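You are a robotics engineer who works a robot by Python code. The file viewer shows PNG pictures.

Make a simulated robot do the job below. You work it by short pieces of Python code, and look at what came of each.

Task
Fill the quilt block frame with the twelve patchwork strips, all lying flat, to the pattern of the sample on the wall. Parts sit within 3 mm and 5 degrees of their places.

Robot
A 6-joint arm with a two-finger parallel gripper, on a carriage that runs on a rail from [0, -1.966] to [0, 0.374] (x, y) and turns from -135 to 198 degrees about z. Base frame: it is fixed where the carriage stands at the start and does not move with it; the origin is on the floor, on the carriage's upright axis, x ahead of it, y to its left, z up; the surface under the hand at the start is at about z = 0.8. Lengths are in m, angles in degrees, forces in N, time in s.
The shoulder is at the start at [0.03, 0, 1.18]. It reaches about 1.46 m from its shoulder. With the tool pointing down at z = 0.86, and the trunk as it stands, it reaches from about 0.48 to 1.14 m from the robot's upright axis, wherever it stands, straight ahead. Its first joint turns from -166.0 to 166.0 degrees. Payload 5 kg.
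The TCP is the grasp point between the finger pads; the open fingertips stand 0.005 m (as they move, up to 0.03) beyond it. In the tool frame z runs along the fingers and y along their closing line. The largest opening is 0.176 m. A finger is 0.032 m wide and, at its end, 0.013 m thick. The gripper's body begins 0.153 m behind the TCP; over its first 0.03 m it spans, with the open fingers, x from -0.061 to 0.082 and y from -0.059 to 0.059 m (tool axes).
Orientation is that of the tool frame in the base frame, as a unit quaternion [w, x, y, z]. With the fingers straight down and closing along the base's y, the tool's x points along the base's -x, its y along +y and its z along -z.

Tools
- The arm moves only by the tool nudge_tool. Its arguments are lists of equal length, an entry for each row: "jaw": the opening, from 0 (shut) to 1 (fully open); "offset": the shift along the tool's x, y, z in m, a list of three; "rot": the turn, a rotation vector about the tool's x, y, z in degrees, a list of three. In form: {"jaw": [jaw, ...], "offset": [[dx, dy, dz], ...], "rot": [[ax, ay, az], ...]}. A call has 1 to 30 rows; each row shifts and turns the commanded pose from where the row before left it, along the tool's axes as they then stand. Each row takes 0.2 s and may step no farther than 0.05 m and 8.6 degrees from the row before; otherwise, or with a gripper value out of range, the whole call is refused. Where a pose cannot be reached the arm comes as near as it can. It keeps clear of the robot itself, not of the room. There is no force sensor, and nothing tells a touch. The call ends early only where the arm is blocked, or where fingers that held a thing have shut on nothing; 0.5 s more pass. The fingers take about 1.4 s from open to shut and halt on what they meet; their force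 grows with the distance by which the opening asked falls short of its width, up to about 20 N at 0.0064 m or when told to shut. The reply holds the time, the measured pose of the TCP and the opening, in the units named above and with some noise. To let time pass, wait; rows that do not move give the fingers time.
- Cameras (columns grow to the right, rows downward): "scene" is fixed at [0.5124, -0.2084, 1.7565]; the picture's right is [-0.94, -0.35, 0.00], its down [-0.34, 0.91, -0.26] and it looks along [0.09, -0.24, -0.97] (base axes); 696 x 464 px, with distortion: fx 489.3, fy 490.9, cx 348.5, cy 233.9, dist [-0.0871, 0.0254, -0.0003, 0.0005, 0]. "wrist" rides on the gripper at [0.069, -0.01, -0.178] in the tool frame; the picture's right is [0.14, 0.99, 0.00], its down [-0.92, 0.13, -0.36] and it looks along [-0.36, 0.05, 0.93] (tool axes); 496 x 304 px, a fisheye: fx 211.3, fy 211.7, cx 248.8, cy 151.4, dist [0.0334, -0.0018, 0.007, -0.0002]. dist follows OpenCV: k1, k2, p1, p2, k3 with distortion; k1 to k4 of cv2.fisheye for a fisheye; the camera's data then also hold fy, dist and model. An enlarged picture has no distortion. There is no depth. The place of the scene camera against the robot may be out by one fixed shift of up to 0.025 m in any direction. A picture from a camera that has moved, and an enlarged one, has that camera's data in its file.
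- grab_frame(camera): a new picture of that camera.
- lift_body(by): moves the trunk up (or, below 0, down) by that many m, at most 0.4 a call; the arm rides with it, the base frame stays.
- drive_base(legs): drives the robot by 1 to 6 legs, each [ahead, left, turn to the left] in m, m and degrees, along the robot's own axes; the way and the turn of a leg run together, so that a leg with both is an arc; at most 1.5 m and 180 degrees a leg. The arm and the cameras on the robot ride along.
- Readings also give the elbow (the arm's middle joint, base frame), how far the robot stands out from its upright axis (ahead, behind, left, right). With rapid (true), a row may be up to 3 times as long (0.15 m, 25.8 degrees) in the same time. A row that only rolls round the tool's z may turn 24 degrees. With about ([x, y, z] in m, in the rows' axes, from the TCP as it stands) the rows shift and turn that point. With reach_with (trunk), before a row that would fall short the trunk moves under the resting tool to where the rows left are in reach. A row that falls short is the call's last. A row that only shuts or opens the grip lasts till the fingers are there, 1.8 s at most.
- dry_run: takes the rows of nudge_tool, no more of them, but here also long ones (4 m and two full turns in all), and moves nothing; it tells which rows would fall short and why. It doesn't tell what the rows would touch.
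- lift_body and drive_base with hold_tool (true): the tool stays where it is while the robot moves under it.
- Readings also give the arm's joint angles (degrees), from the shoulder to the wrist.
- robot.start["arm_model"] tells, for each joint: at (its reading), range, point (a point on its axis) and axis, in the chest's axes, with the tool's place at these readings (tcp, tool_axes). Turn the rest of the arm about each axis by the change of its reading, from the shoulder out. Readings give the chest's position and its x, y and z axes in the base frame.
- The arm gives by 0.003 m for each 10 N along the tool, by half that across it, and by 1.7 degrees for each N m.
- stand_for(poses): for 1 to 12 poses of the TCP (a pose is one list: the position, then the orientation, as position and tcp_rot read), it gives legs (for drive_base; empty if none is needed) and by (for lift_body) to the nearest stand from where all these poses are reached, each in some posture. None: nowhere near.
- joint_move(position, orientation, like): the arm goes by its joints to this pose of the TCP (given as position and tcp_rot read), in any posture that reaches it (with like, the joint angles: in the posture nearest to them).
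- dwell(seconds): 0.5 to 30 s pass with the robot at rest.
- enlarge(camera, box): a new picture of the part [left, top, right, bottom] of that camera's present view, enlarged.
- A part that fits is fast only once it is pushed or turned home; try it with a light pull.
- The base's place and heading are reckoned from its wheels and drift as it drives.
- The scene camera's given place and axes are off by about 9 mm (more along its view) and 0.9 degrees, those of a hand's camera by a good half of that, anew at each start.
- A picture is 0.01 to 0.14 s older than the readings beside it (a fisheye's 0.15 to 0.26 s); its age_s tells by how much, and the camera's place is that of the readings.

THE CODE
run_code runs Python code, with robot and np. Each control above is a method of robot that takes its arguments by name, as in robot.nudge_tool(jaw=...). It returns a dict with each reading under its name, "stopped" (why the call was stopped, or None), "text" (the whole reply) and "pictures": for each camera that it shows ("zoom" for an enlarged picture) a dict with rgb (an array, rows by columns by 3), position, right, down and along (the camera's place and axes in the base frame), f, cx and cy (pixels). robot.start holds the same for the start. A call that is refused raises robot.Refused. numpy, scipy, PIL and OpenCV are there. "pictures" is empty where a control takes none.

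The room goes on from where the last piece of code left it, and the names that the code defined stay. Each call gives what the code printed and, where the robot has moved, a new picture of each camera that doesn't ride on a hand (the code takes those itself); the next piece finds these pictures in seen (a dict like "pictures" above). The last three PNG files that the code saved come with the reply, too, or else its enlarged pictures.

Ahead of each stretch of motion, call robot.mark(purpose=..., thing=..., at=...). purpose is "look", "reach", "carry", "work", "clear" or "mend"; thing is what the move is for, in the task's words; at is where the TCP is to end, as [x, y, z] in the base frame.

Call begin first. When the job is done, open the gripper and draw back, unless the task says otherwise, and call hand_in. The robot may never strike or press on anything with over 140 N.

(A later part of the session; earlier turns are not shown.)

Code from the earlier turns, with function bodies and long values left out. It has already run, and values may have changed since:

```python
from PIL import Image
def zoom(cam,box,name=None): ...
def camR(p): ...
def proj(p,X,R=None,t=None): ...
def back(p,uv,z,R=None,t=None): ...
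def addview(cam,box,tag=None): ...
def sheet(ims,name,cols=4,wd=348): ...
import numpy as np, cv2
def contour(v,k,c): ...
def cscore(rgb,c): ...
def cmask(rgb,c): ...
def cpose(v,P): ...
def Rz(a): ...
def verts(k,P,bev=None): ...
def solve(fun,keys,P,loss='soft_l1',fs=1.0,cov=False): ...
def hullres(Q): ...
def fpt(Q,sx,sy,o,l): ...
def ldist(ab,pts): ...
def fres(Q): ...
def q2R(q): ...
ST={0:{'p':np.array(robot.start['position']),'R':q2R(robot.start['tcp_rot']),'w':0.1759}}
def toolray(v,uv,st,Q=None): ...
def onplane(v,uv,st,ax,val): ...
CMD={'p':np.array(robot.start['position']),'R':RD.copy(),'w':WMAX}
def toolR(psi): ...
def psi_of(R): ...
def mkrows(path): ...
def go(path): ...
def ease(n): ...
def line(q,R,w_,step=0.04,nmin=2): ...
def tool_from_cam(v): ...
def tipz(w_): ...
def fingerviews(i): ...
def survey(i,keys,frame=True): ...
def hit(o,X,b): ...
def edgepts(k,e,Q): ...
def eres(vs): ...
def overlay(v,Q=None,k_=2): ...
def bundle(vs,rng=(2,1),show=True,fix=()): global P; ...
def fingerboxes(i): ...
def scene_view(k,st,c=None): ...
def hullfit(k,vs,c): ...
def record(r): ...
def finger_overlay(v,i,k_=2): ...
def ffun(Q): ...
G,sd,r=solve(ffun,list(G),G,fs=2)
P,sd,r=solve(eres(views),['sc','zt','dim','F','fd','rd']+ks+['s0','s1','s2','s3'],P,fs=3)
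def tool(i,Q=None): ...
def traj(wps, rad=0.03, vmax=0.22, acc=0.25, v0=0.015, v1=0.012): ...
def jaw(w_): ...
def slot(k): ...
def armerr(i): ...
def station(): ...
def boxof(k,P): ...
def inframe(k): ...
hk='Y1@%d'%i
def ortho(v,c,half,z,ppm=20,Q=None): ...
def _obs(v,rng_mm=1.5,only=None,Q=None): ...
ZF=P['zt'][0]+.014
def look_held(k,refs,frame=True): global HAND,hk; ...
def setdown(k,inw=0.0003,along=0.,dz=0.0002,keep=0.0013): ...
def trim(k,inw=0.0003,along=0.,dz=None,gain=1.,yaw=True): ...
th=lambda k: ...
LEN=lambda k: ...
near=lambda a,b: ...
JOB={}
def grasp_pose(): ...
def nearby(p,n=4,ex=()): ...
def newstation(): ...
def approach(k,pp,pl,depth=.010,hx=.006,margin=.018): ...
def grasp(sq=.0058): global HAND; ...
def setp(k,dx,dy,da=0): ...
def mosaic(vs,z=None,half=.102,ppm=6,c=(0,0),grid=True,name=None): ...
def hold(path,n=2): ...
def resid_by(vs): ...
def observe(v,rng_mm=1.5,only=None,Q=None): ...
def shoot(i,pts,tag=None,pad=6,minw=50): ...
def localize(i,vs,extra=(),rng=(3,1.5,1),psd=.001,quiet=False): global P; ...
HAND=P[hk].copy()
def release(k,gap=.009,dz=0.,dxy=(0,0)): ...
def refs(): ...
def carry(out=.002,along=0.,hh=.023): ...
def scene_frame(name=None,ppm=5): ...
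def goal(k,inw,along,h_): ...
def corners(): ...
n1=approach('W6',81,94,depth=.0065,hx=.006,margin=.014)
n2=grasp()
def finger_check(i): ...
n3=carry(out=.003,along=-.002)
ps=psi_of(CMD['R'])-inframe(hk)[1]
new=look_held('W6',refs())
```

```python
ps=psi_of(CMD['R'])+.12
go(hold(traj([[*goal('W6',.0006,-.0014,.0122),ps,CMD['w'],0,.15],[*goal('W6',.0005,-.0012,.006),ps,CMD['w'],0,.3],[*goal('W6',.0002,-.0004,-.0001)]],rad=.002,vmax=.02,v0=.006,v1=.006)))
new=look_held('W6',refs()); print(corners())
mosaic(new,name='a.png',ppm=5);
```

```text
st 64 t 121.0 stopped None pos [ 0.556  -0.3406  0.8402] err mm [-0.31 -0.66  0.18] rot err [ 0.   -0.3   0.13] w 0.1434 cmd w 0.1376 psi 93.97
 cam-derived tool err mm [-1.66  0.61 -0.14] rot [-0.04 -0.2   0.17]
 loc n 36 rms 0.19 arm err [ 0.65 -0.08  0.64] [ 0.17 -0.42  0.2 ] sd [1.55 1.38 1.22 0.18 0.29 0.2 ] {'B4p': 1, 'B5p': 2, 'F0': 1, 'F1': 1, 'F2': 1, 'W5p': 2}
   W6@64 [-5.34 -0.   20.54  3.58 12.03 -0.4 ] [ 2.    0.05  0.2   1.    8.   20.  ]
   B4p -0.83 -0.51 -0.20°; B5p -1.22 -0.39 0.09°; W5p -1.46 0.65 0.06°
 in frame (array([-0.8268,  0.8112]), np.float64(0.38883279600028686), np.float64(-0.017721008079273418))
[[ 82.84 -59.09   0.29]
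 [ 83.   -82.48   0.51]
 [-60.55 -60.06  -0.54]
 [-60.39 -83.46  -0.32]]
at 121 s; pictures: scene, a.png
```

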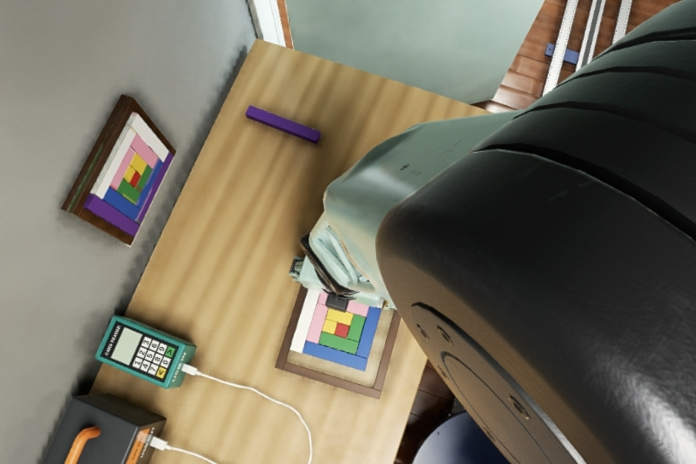

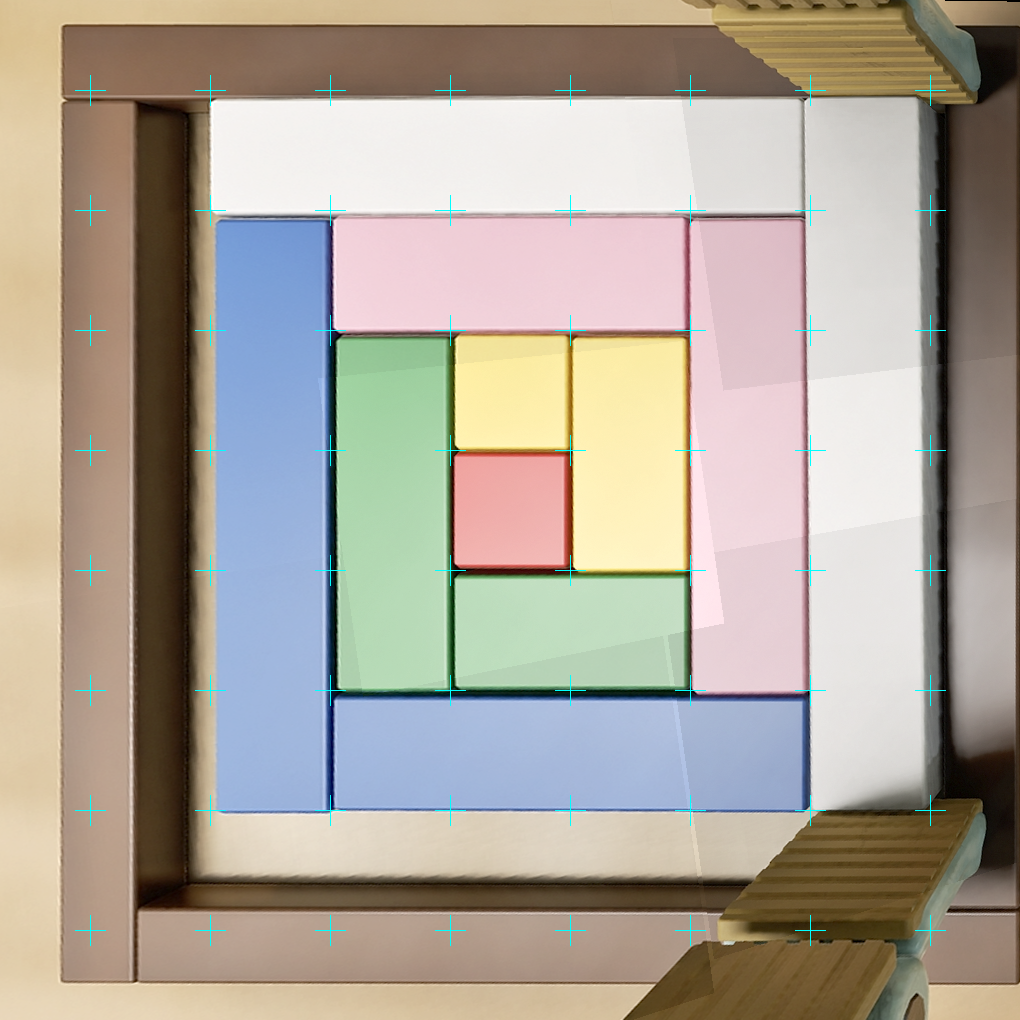

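```python
release('W6')
_traj=traj
def traj(wps,level=True,**kw):
    wps=[list(q) for q in wps]
    if level and len(wps)==3 and len(wps[1])==5: wps[1]+=[0,0]
    return _traj(wps,**kw)
EP=np.array([.0005,.0003,0])
n1=approach('P6',79,4,depth=.007,hx=.006,margin=.014); print(JOB)
assert JOB['n']>=3
n2=grasp(); print('depth',tipz(LEN('P6'))-HAND[2]+.009)
n3=carry(out=.0035,along=.002); print(corners())
sheet([overlay(v) for v in n1[:1]+n2[:1]+n3[:3]]+[mosaic(n3,ppm=3)],'a.png',3,496)
```

```text
st 65 t 121.8 stopped None pos [ 0.556  -0.3393  0.8394] err mm [-0.31  0.64 -0.62] rot err [ 0.08 -0.22 -0.44] w 0.1528 cmd w 0.1524 psi 93.4
17 rows
st 66 t 125.3 stopped None pos [ 0.4861 -0.6754  0.8443] err mm [-0.42 -1.08  0.12] rot err [-0.23  0.1  -0.12] w 0.156 cmd w 0.1574 psi 79.13
 cam-derived tool err mm [-2.42 -1.34  1.24] rot [-0.15  0.05 -0.01]
 loc n 18 rms 0.14 arm err [-1.92 -1.05  0.34] [-0.01 -0.22 -0.01] sd [1.73 1.07 1.4  0.81 0.55 0.29] {'P6': 5, 'P7': 4}
   P6 [ 486.09 -668.4  2953.6 ] [0.78 0.56 2.88]
   
 moved [-2.0507 -0.2713 -0.2464]
{'k': 'P6', 'pp': 79, 'pl': np.float64(3.6767229796949437), 'depth': 0.007, 'hx': np.float64(-0.006), 'i': 66, 'n': 5}
st 67 t 126.2 stopped None pos [ 0.4861 -0.6736  0.8255] err mm [-0.79 -0.35  0.16] rot err [-0.23  0.1   0.05] w 0.1556 cmd w 0.1574 psi 79.29
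st 68 t 127.1 stopped None pos [ 0.4861 -0.6736  0.8259] err mm [-0.79 -0.35  0.56] rot err [-0.23  0.1  -0.11] w 0.1438 cmd w 0.1376 psi 79.13
 cam-derived tool err mm [-0.96  0.76 -0.2 ] rot [-0.13  0.19  0.01]
 loc n 12 rms 0.17 arm err [-0.62  0.68  0.37] [ 0.01 -0.08  0.  ] sd [1.74 1.44 1.47 0.92 0.59 0.64] {'P6g': 2, 'P7': 4}
   P6g [ 486.24 -667.6  2952.57] [2.95 0.83 3.1 ]
   
 HAND [-4.8645  0.9871 19.5449 -1.3082  0.502   1.1939]
depth 0.0064746746214290555
18 rows
st 69 t 130.9 stopped None pos [ 0.459  -0.2804  0.8634] err mm [-1.85 -0.67  0.7 ] rot err [-0.01  0.23 -0.09] w 0.1438 cmd w 0.1376 psi 3.55
 cam-derived tool err mm [-1.11  0.02  0.17] rot [ 0.06  0.12 -0.08]
 loc n 66 rms 0.23 arm err [-1.04 -0.92  0.76] [ 0.01  0.01 -0.02] sd [0.77 1.35 0.72 0.24 0.12 0.19] {'B5p': 1, 'F0': 1, 'F1': 1, 'F3': 1, 'P6@69': 2, 'P7': 3, 'W5p': 2, 'W6p': 2}
   P6@69 [-4.65  0.   19.56 -1.29 -0.67  0.44] [0.1  0.05 0.2  1.   7.33 1.56]
   B5p -1.22 -0.14 0.19°; W5p -1.34 1.18 0.31°; W6p -1.25 0.10 0.08°
 in frame (array([-5.3331,  0.8878]), np.float64(-0.0751290182399913), np.float64(23.742225786584704))
[[-65.72 -82.81  23.64]
 [-89.12 -82.78  23.63]
 [-65.53  60.59  23.85]
 [-88.93  60.62  23.84]]
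at 131 s; pictures: scene, a.png
```

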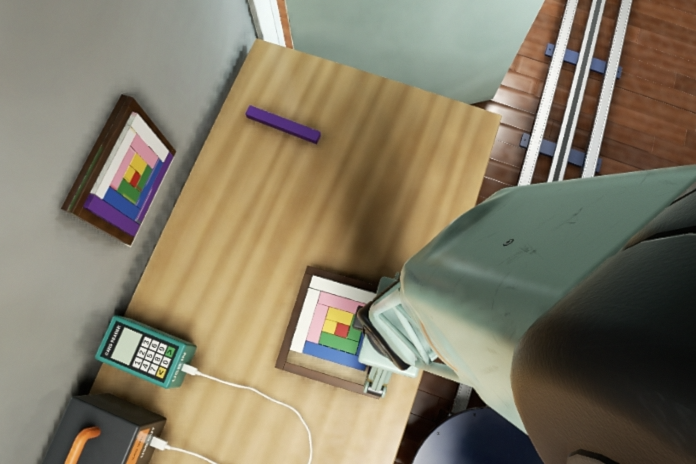

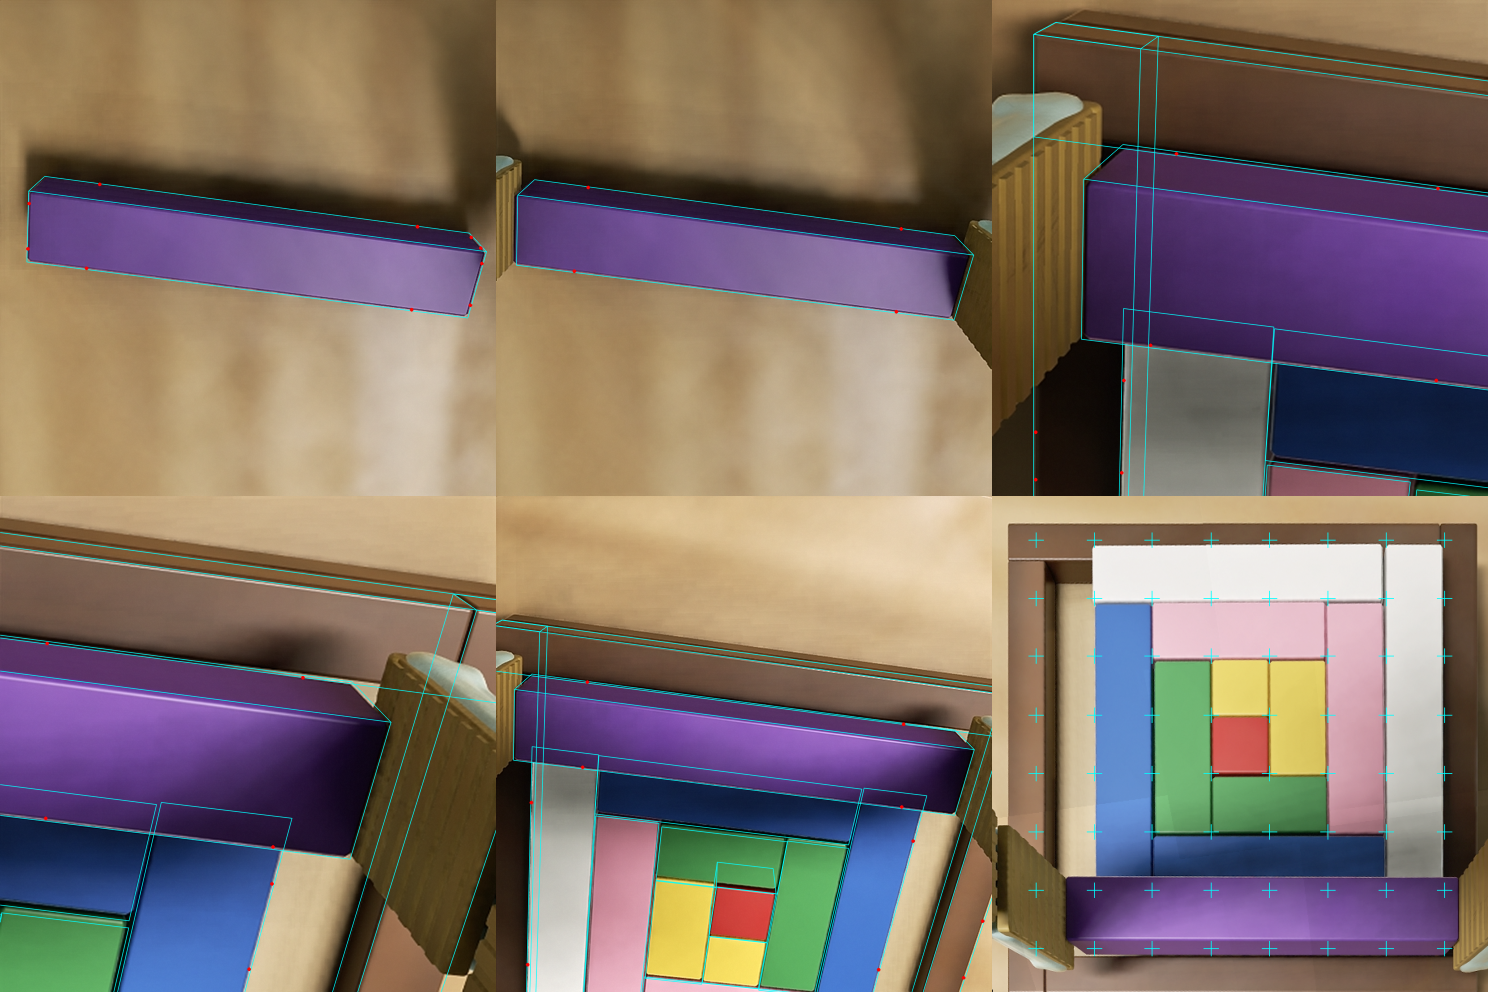

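```python
ps=psi_of(CMD['R'])-inframe(hk)[1]
go(hold(traj([[*goal('P6',-.004,.0018,.015),ps],[*goal('P6',.0002,.0018,.013)]],rad=.003,vmax=.03,v1=.005)))
setp('B5',0,-.1); setp('W5',-.4,1.1); setp('W6',0,.1); setp('B4',.3,0)
new=look_held('P6',refs()); print(corners())
def checkimg(i,name='b.png'):
    ims=[]
    for sx,sy in((1,1),(1,-1),(0,0),(-1,1),(-1,-1)):
        v=shoot(i,[fpt(P,sx,sy,0,'t')],'F',minw=60)
        if v is None: ims.append(np.zeros((480,480,3),np.uint8)); continue
        c=np.array([sx,sy])*.087; im=ortho(v,c,.02,ZF+(.0095 if sx else .0175),12); im=(255*(im/255)**.55).astype(np.uint8)
        for m in ((.0843,.1003) if sx else (.0117,)):
            for g in(-1,1):
                u=int(round(239.5+(c[1]-g*m)*12e3)); w_=int(round(239.5+(c[0]-g*m)*12e3))
                for a in range(0,480,40): cv2.line(im,(u,a),(u,a+14),(0,255,255)); cv2.line(im,(a,w_),(a+14,w_),(0,255,255))
        ims.append(im)
    sheet(ims,name,3,480)
mosaic(new,name='a.png',ppm=5); checkimg(max(ST))
```

```text
st 70 t 131.9 stopped None pos [ 0.4652 -0.2786  0.8527] err mm [-1.12 -0.13  0.74] rot err [-0.01  0.23 -0.17] w 0.1438 cmd w 0.1376 psi 3.55
 cam-derived tool err mm [-0.73 -1.45 -0.4 ] rot [ 0.02  0.2  -0.14]
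 loc n 74 rms 0.24 arm err [-0.68 -0.93 -0.18] [-0.13  0.09 -0.1 ] sd [0.61 1.06 0.62 0.08 0.11 0.2 ] {'B5p': 1, 'F0': 1, 'F1': 1, 'F2': 1, 'F3': 1, 'P6@70': 2, 'P7': 3, 'W5p': 2, 'W6p': 2}
   P6@70 [-4.66  0.   19.58 -1.29 -2.48  0.25] [0.1  0.05 0.2  1.   7.33 1.55]
   B5p -0.00 0.03 0.02°; W5p -0.41 1.22 -0.30°; W6p -0.15 0.10 -0.04°
 in frame (array([0.5356, 1.7156]), np.float64(-0.07363421645605683), np.float64(12.038344222188092))
[[-59.85 -82.01  12.11]
 [-83.25 -81.98  12.09]
 [-59.67  61.39  11.99]
 [-83.07  61.42  11.97]]
at 132 s; pictures: scene, a.png, b.png
```

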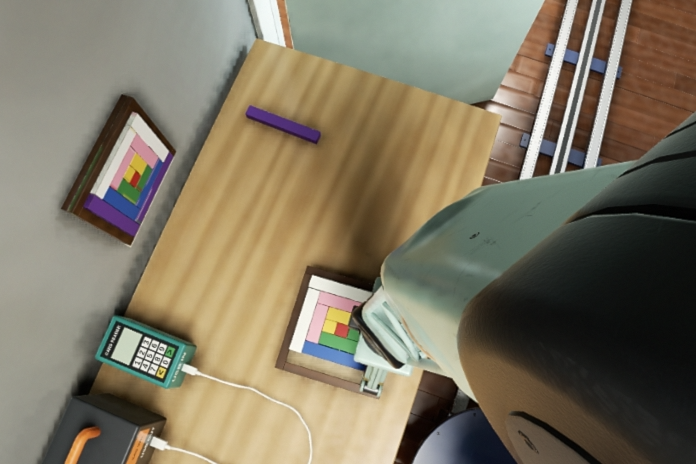

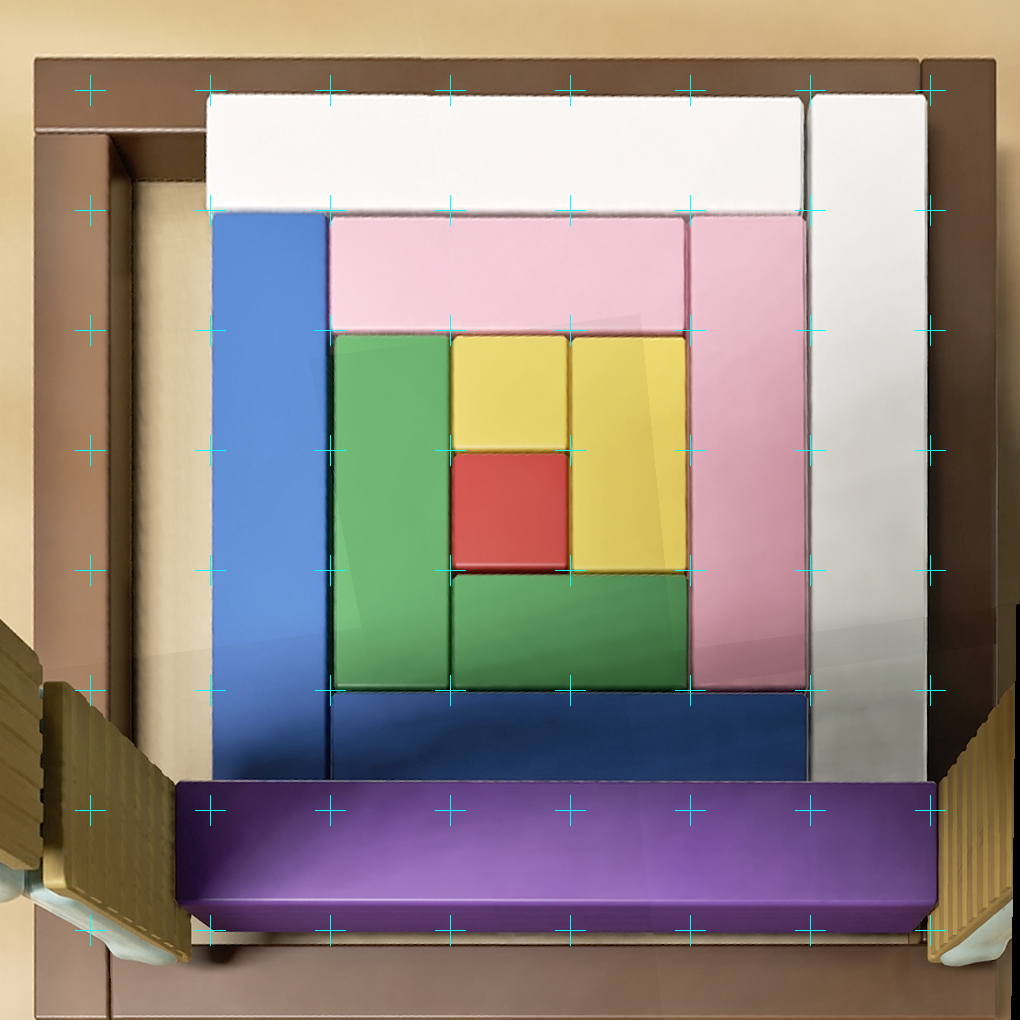

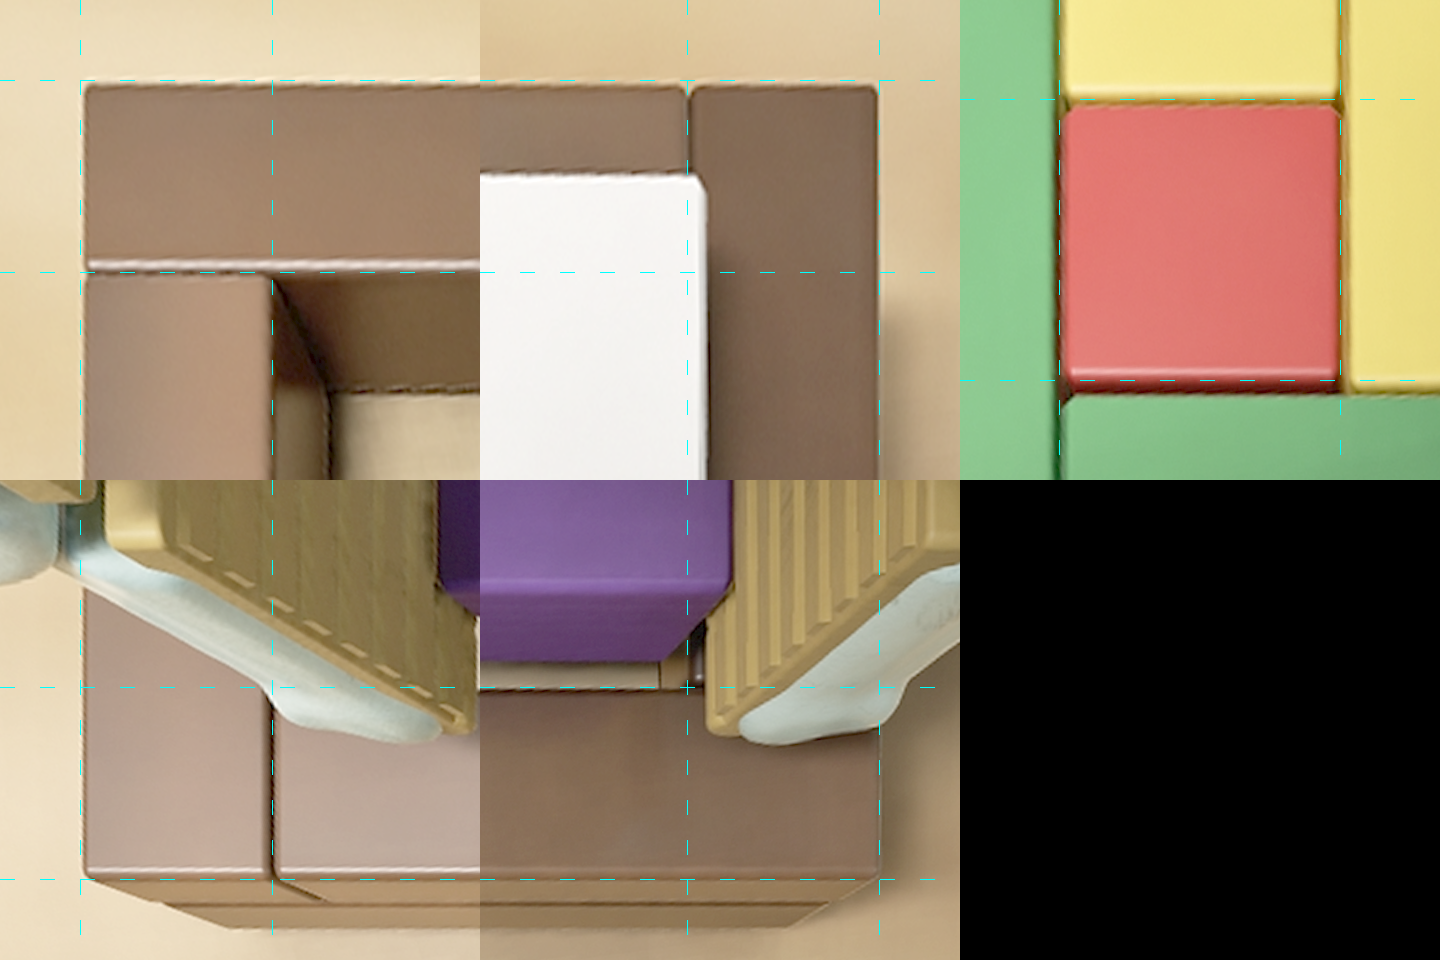

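```python
go(hold(traj([[*goal('P6',.0005,.0014,.007)],[*goal('P6',.0003,-.0003,.0015)],[*goal('P6',.0003,-.0004,-.0001)]],rad=.002,vmax=.02,v0=.006,v1=.006)))
new=look_held('P6',refs()); print(corners())
mosaic(new,name='a.png',ppm=5);
```

```text
st 71 t 133.2 stopped None pos [ 0.4653 -0.2815  0.8411] err mm [-0.92 -0.91  1.28] rot err [-0.01  0.23 -0.17] w 0.1438 cmd w 0.1376 psi 3.55
 cam-derived tool err mm [ 0.38 -1.35  1.47] rot [ 0.02  0.1  -0.07]
 loc n 50 rms 0.18 arm err [-0.26 -1.26  1.05] [-0.13 -0.06 -0.12] sd [1.01 1.42 1.08 0.32 0.14 0.2 ] {'B5p': 1, 'F0': 1, 'F1': 1, 'F3': 1, 'P6@71': 1, 'P7': 3, 'W5p': 2, 'W6p': 2}
   P6@71 [-5.09 -0.   19.58 -1.29 -2.51 -0.31] [0.12 0.05 0.2  1.   8.   2.26]
   B5p 0.00 -0.19 0.06°; W5p 0.14 1.10 0.01°; W6p 0.21 0.06 0.11°
 in frame (array([ 1.1785, -0.7564]), np.float64(-0.055605642129521016), np.float64(1.136279221746096))
[[-59.16 -84.48   1.25]
 [-82.56 -84.45   1.17]
 [-59.02  58.92   1.1 ]
 [-82.42  58.95   1.02]]
at 133 s; pictures: scene, a.png
```

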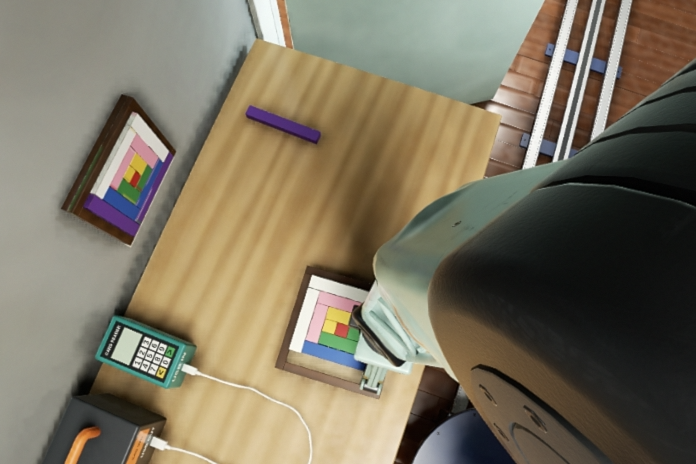

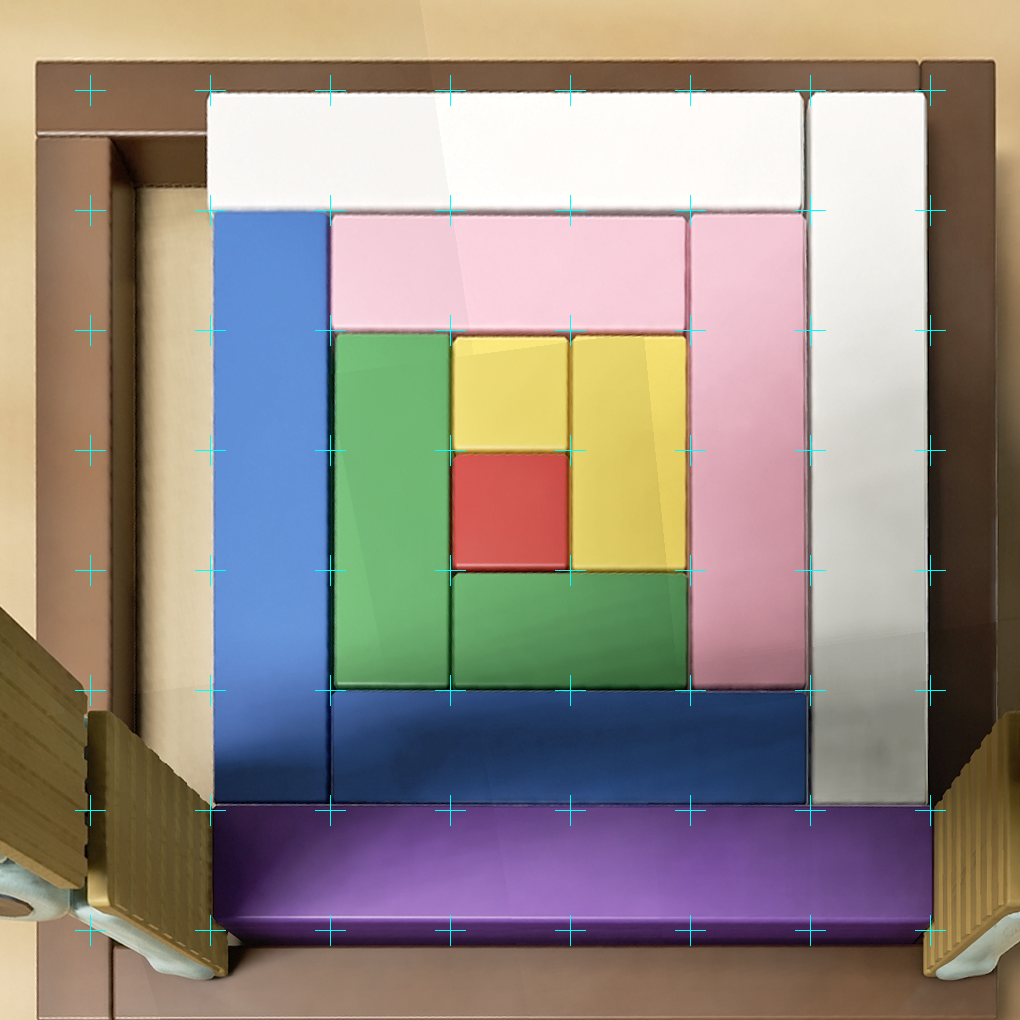

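```python
release('P6',dz=-.0011,dxy=(-.0006,.0003)); setp('P6',.6,-.5)
EP=np.array([.0003,.0005,0])
n1=approach('P7',87,94,depth=.007,hx=.006,margin=.014); print(JOB)
sv=scene_frame('b.png',5)
p,R=tool(max(ST)); print('piece in tool',(boxof('P7',P)[0]-p)@R*1e3)
sheet([overlay(n1[0]),cv2.resize(ST[max(ST)]['W']['rgb'],None,fx=2,fy=2)],'a.png',2,740)
```

```text
st 72 t 134.2 stopped None pos [ 0.4656 -0.2814  0.8379] err mm [ 0.   -1.07 -0.82] rot err [-0.    0.11 -0.05] w 0.1528 cmd w 0.1524 psi 3.67
20 rows
st 73 t 138.5 stopped None pos [ 0.8082 -0.621   0.8369] err mm [-0.45 -0.88  1.03] rot err [-0.24  0.09  0.12] w 0.1754 cmd w 0.176 psi 87.25
 cam-derived tool err mm [-0.88 -0.17  1.78] rot [-0.06  0.21  0.15]
 loc n 8 rms 0.13 arm err [-0.73 -0.12  0.69] [0.1  0.01 0.15] sd [1.74 1.74 1.74 0.95 0.95 0.31] {'P7': 4}
   P7 [ 807.28 -626.04 3090.76] [0.96 0.96 3.02]
   
 moved [-1.3697 -0.4283 -0.623 ]
{'k': 'P7', 'pp': 87, 'pl': np.float64(93.67672297969494), 'depth': 0.007, 'hx': np.float64(0.006), 'i': 73, 'n': 4}
piece in tool [ 5.8789  0.3586 30.3882]
at 138 s; pictures: scene, b.png, a.png
```

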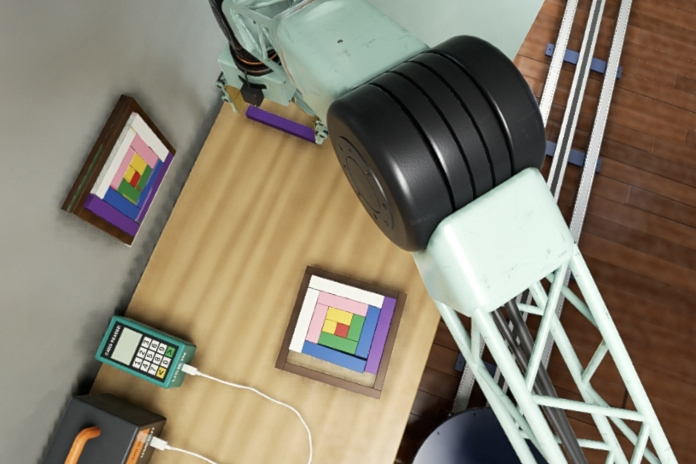

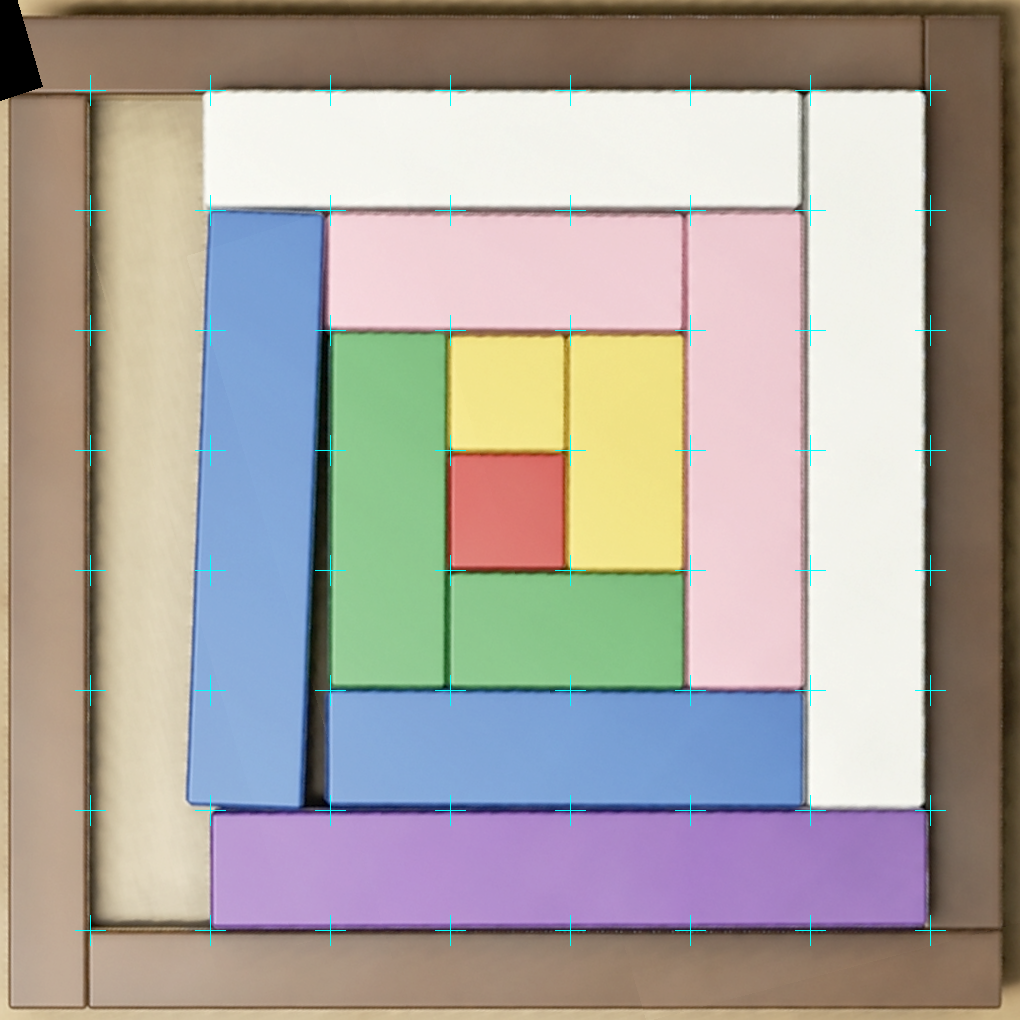

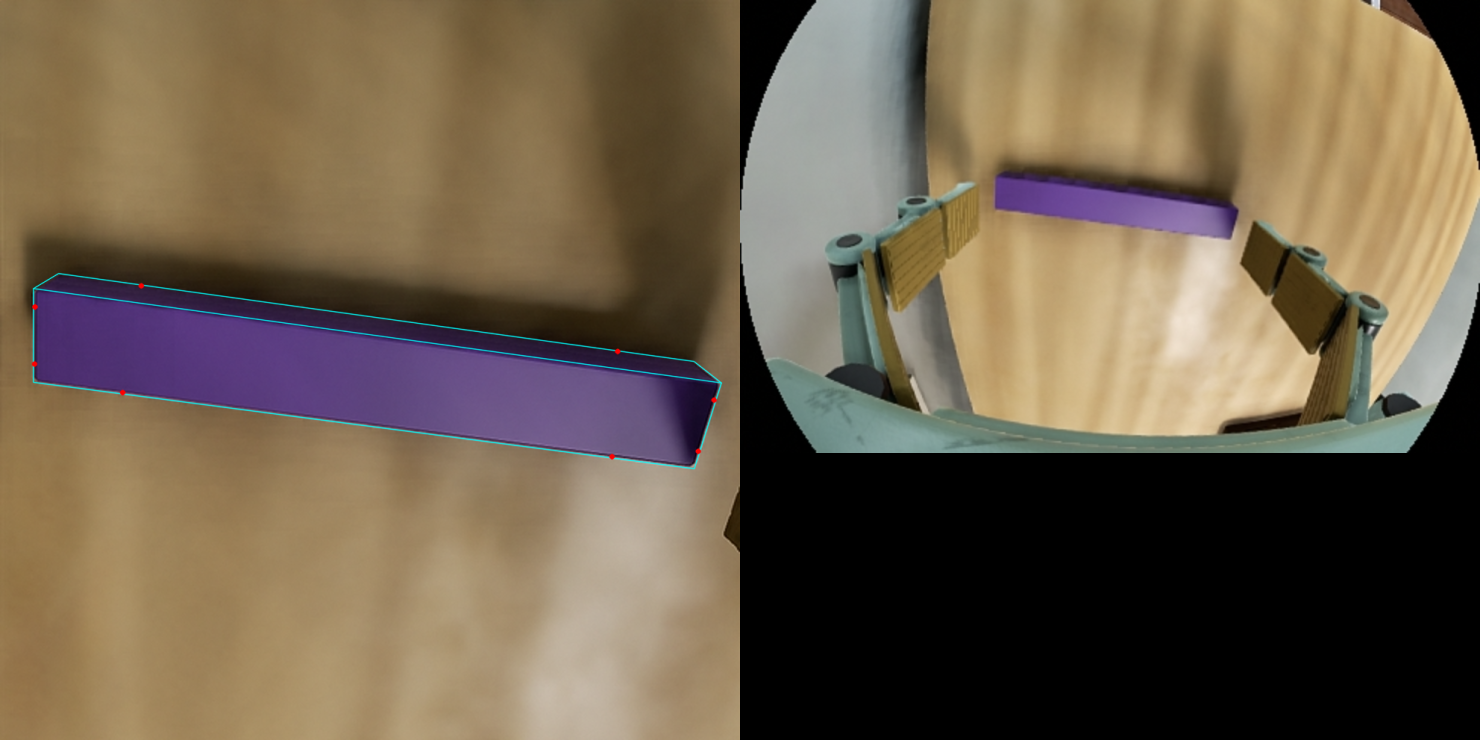

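```python
setp('B5',.3,2.2,-2.1); JOB['hx']=.007
n2=grasp(); print('depth',tipz(LEN('P7'))-HAND[2]+.009)
finger_check(max(ST))
sheet([overlay(n2[0])],'a.png',1,990)
```

```text
st 74 t 139.6 stopped None pos [ 0.8096 -0.6212  0.8159] err mm [ 1.24 -2.27 -0.78] rot err [-0.08  0.08 -0.18] w 0.1754 cmd w 0.176 psi 86.76
st 75 t 140.4 stopped None pos [ 0.8095 -0.6212  0.8162] err mm [ 1.14 -2.27 -0.48] rot err [-0.16  0.17 -0.18] w 0.1675 cmd w 0.1616 psi 86.76
 cam-derived tool err mm [-0.57 -1.14 -0.46] rot [-0.02  0.33 -0.18]
 loc n 4 rms 0.07 arm err [-0.57 -1.14 -0.44] [ 0.15  0.13 -0.18] sd [1.74 1.74 1.74 1.   0.95 0.93] {'P7g': 2}
   P7g [ 807.28 -626.07 3089.54] [3.   1.02 3.07]
   
 HAND [ 6.0391  0.151  10.063   2.4886  2.3985 -4.3936]
depth 0.007645621990746537
at 140 s; pictures: scene, b.png, a.png
```

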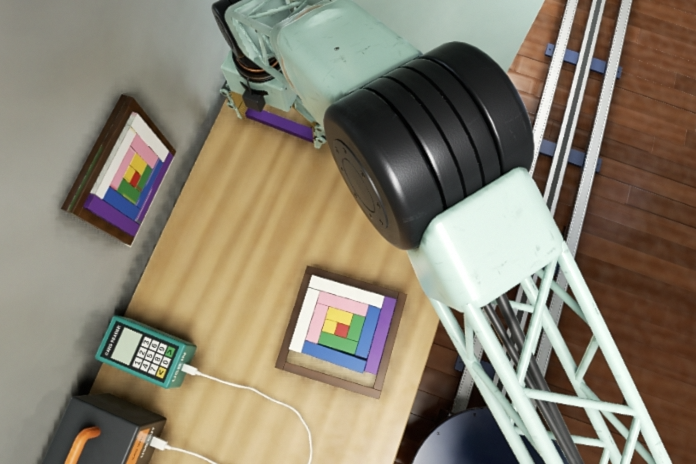

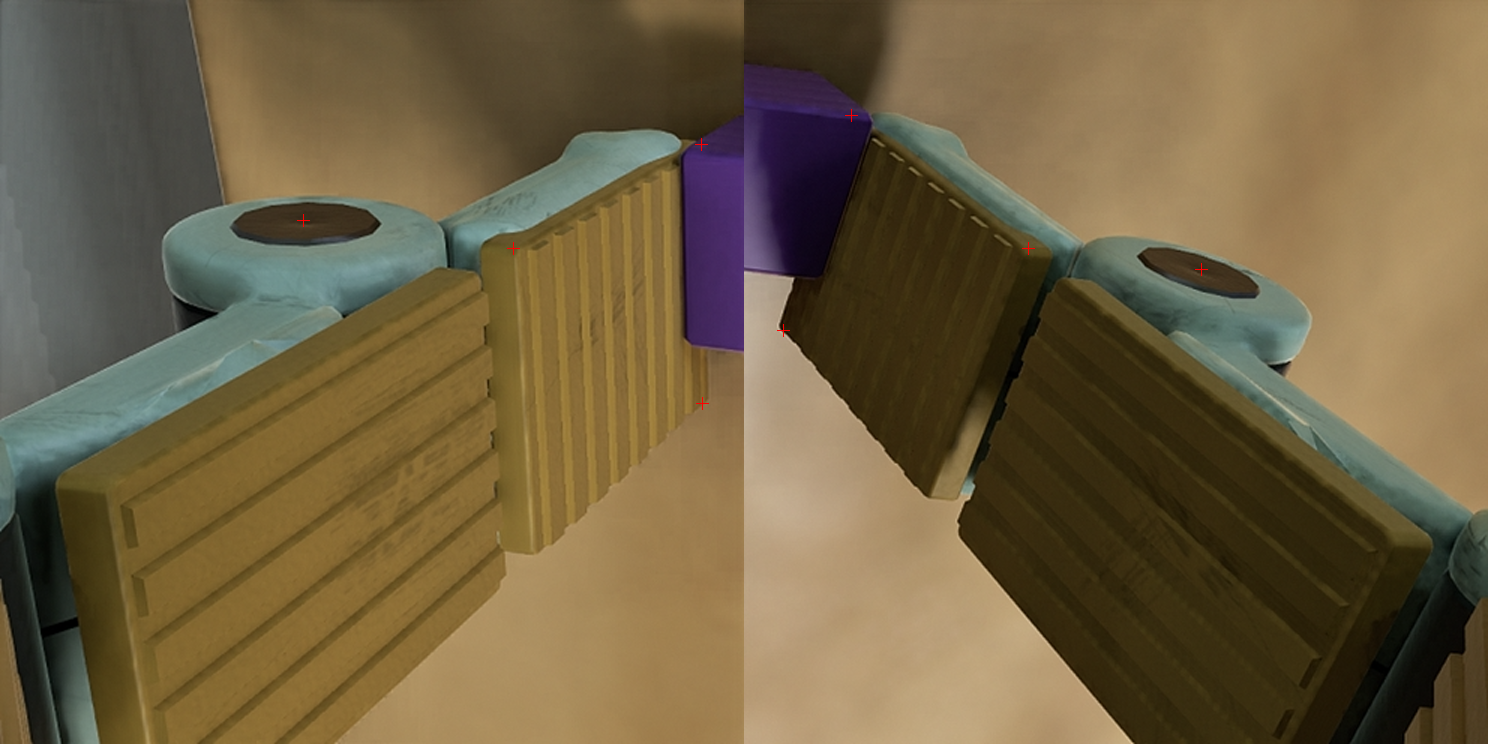

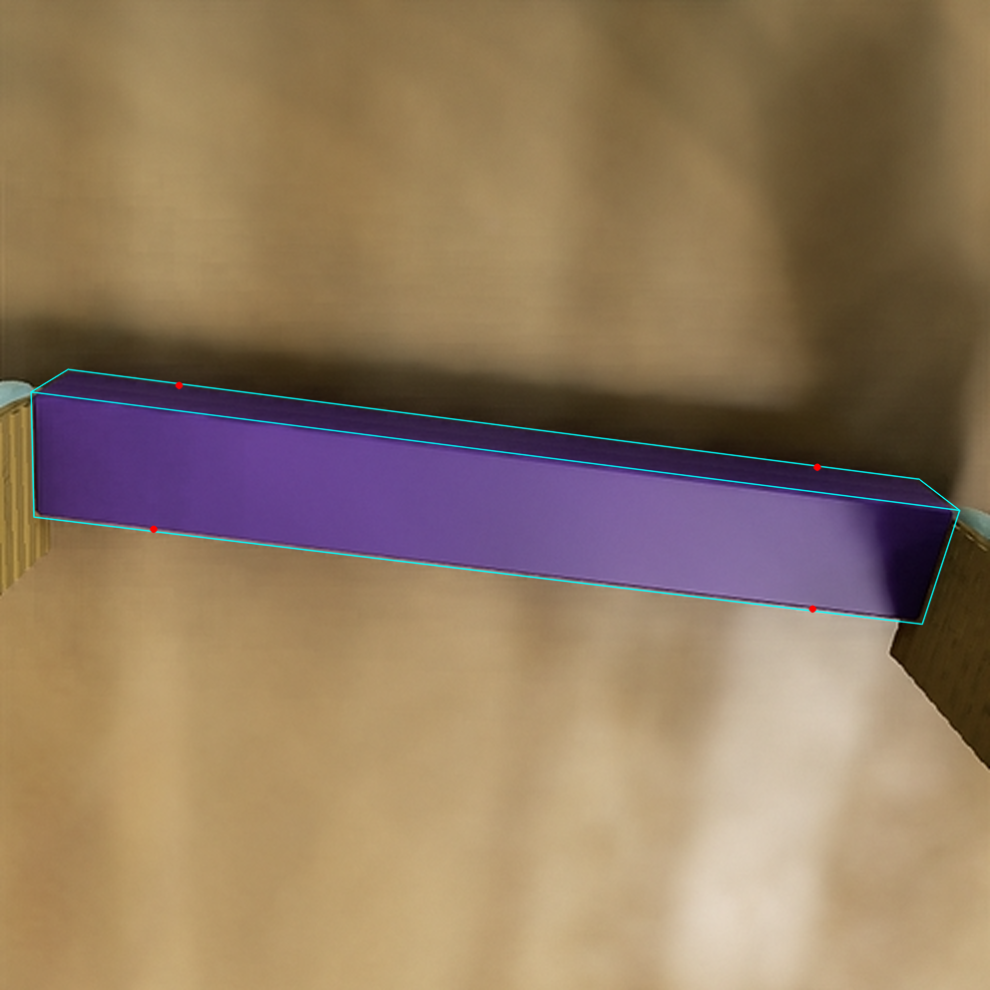

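```python
HAND[2]=.0104; EP=np.array([0,-.0002,0])
n3=carry(out=.0075,along=0); print(corners())
sheet([overlay(v) for v in n3[:2]],'c.png',2,740)
mosaic(n3,name='a.png',ppm=4.5,half=.11); checkimg(max(ST))
```

```text
21 rows
st 76 t 144.7 stopped None pos [ 0.5348 -0.18    0.8546] err mm [-0.66 -1.26  1.04] rot err [ 0.25 -0.07  0.08] w 0.1675 cmd w 0.1616 psi 93.4
 cam-derived tool err mm [-1.53 -0.56  0.49] rot [ 0.19  0.05 -0.08]
 loc n 80 rms 0.66 arm err [ 0.19 -0.41 -0.64] [ 0.35 -0.12 -0.06] sd [1.4  1.7  0.95 0.16 0.45 0.14] {'B4p': 1, 'B5p': 1, 'F0': 1, 'F2': 1, 'P6p': 3, 'P7@76': 2, 'W5p': 2, 'W6p': 1}
   P7@76 [ 5.94  0.   10.39  2.46  3.15 -4.06] [0.1  0.05 0.2  1.   7.25 1.31]
   B4p 0.30 0.51 -0.05°; B5p 0.29 1.91 -2.30°; W5p 0.59 1.13 0.01°; W6p 0.59 0.07 0.09°; P6p 0.48 -0.79 0.15°
 in frame (array([0.193 , 7.4431]), np.float64(-0.17779272542910007), np.float64(22.337482617219475))
[[ 83.97  90.91  22.78]
 [ 83.9   67.51  22.71]
 [-83.43  91.43  21.97]
 [-83.5   68.03  21.9 ]]
at 145 s; pictures: scene, c.png, a.png, b.png
```

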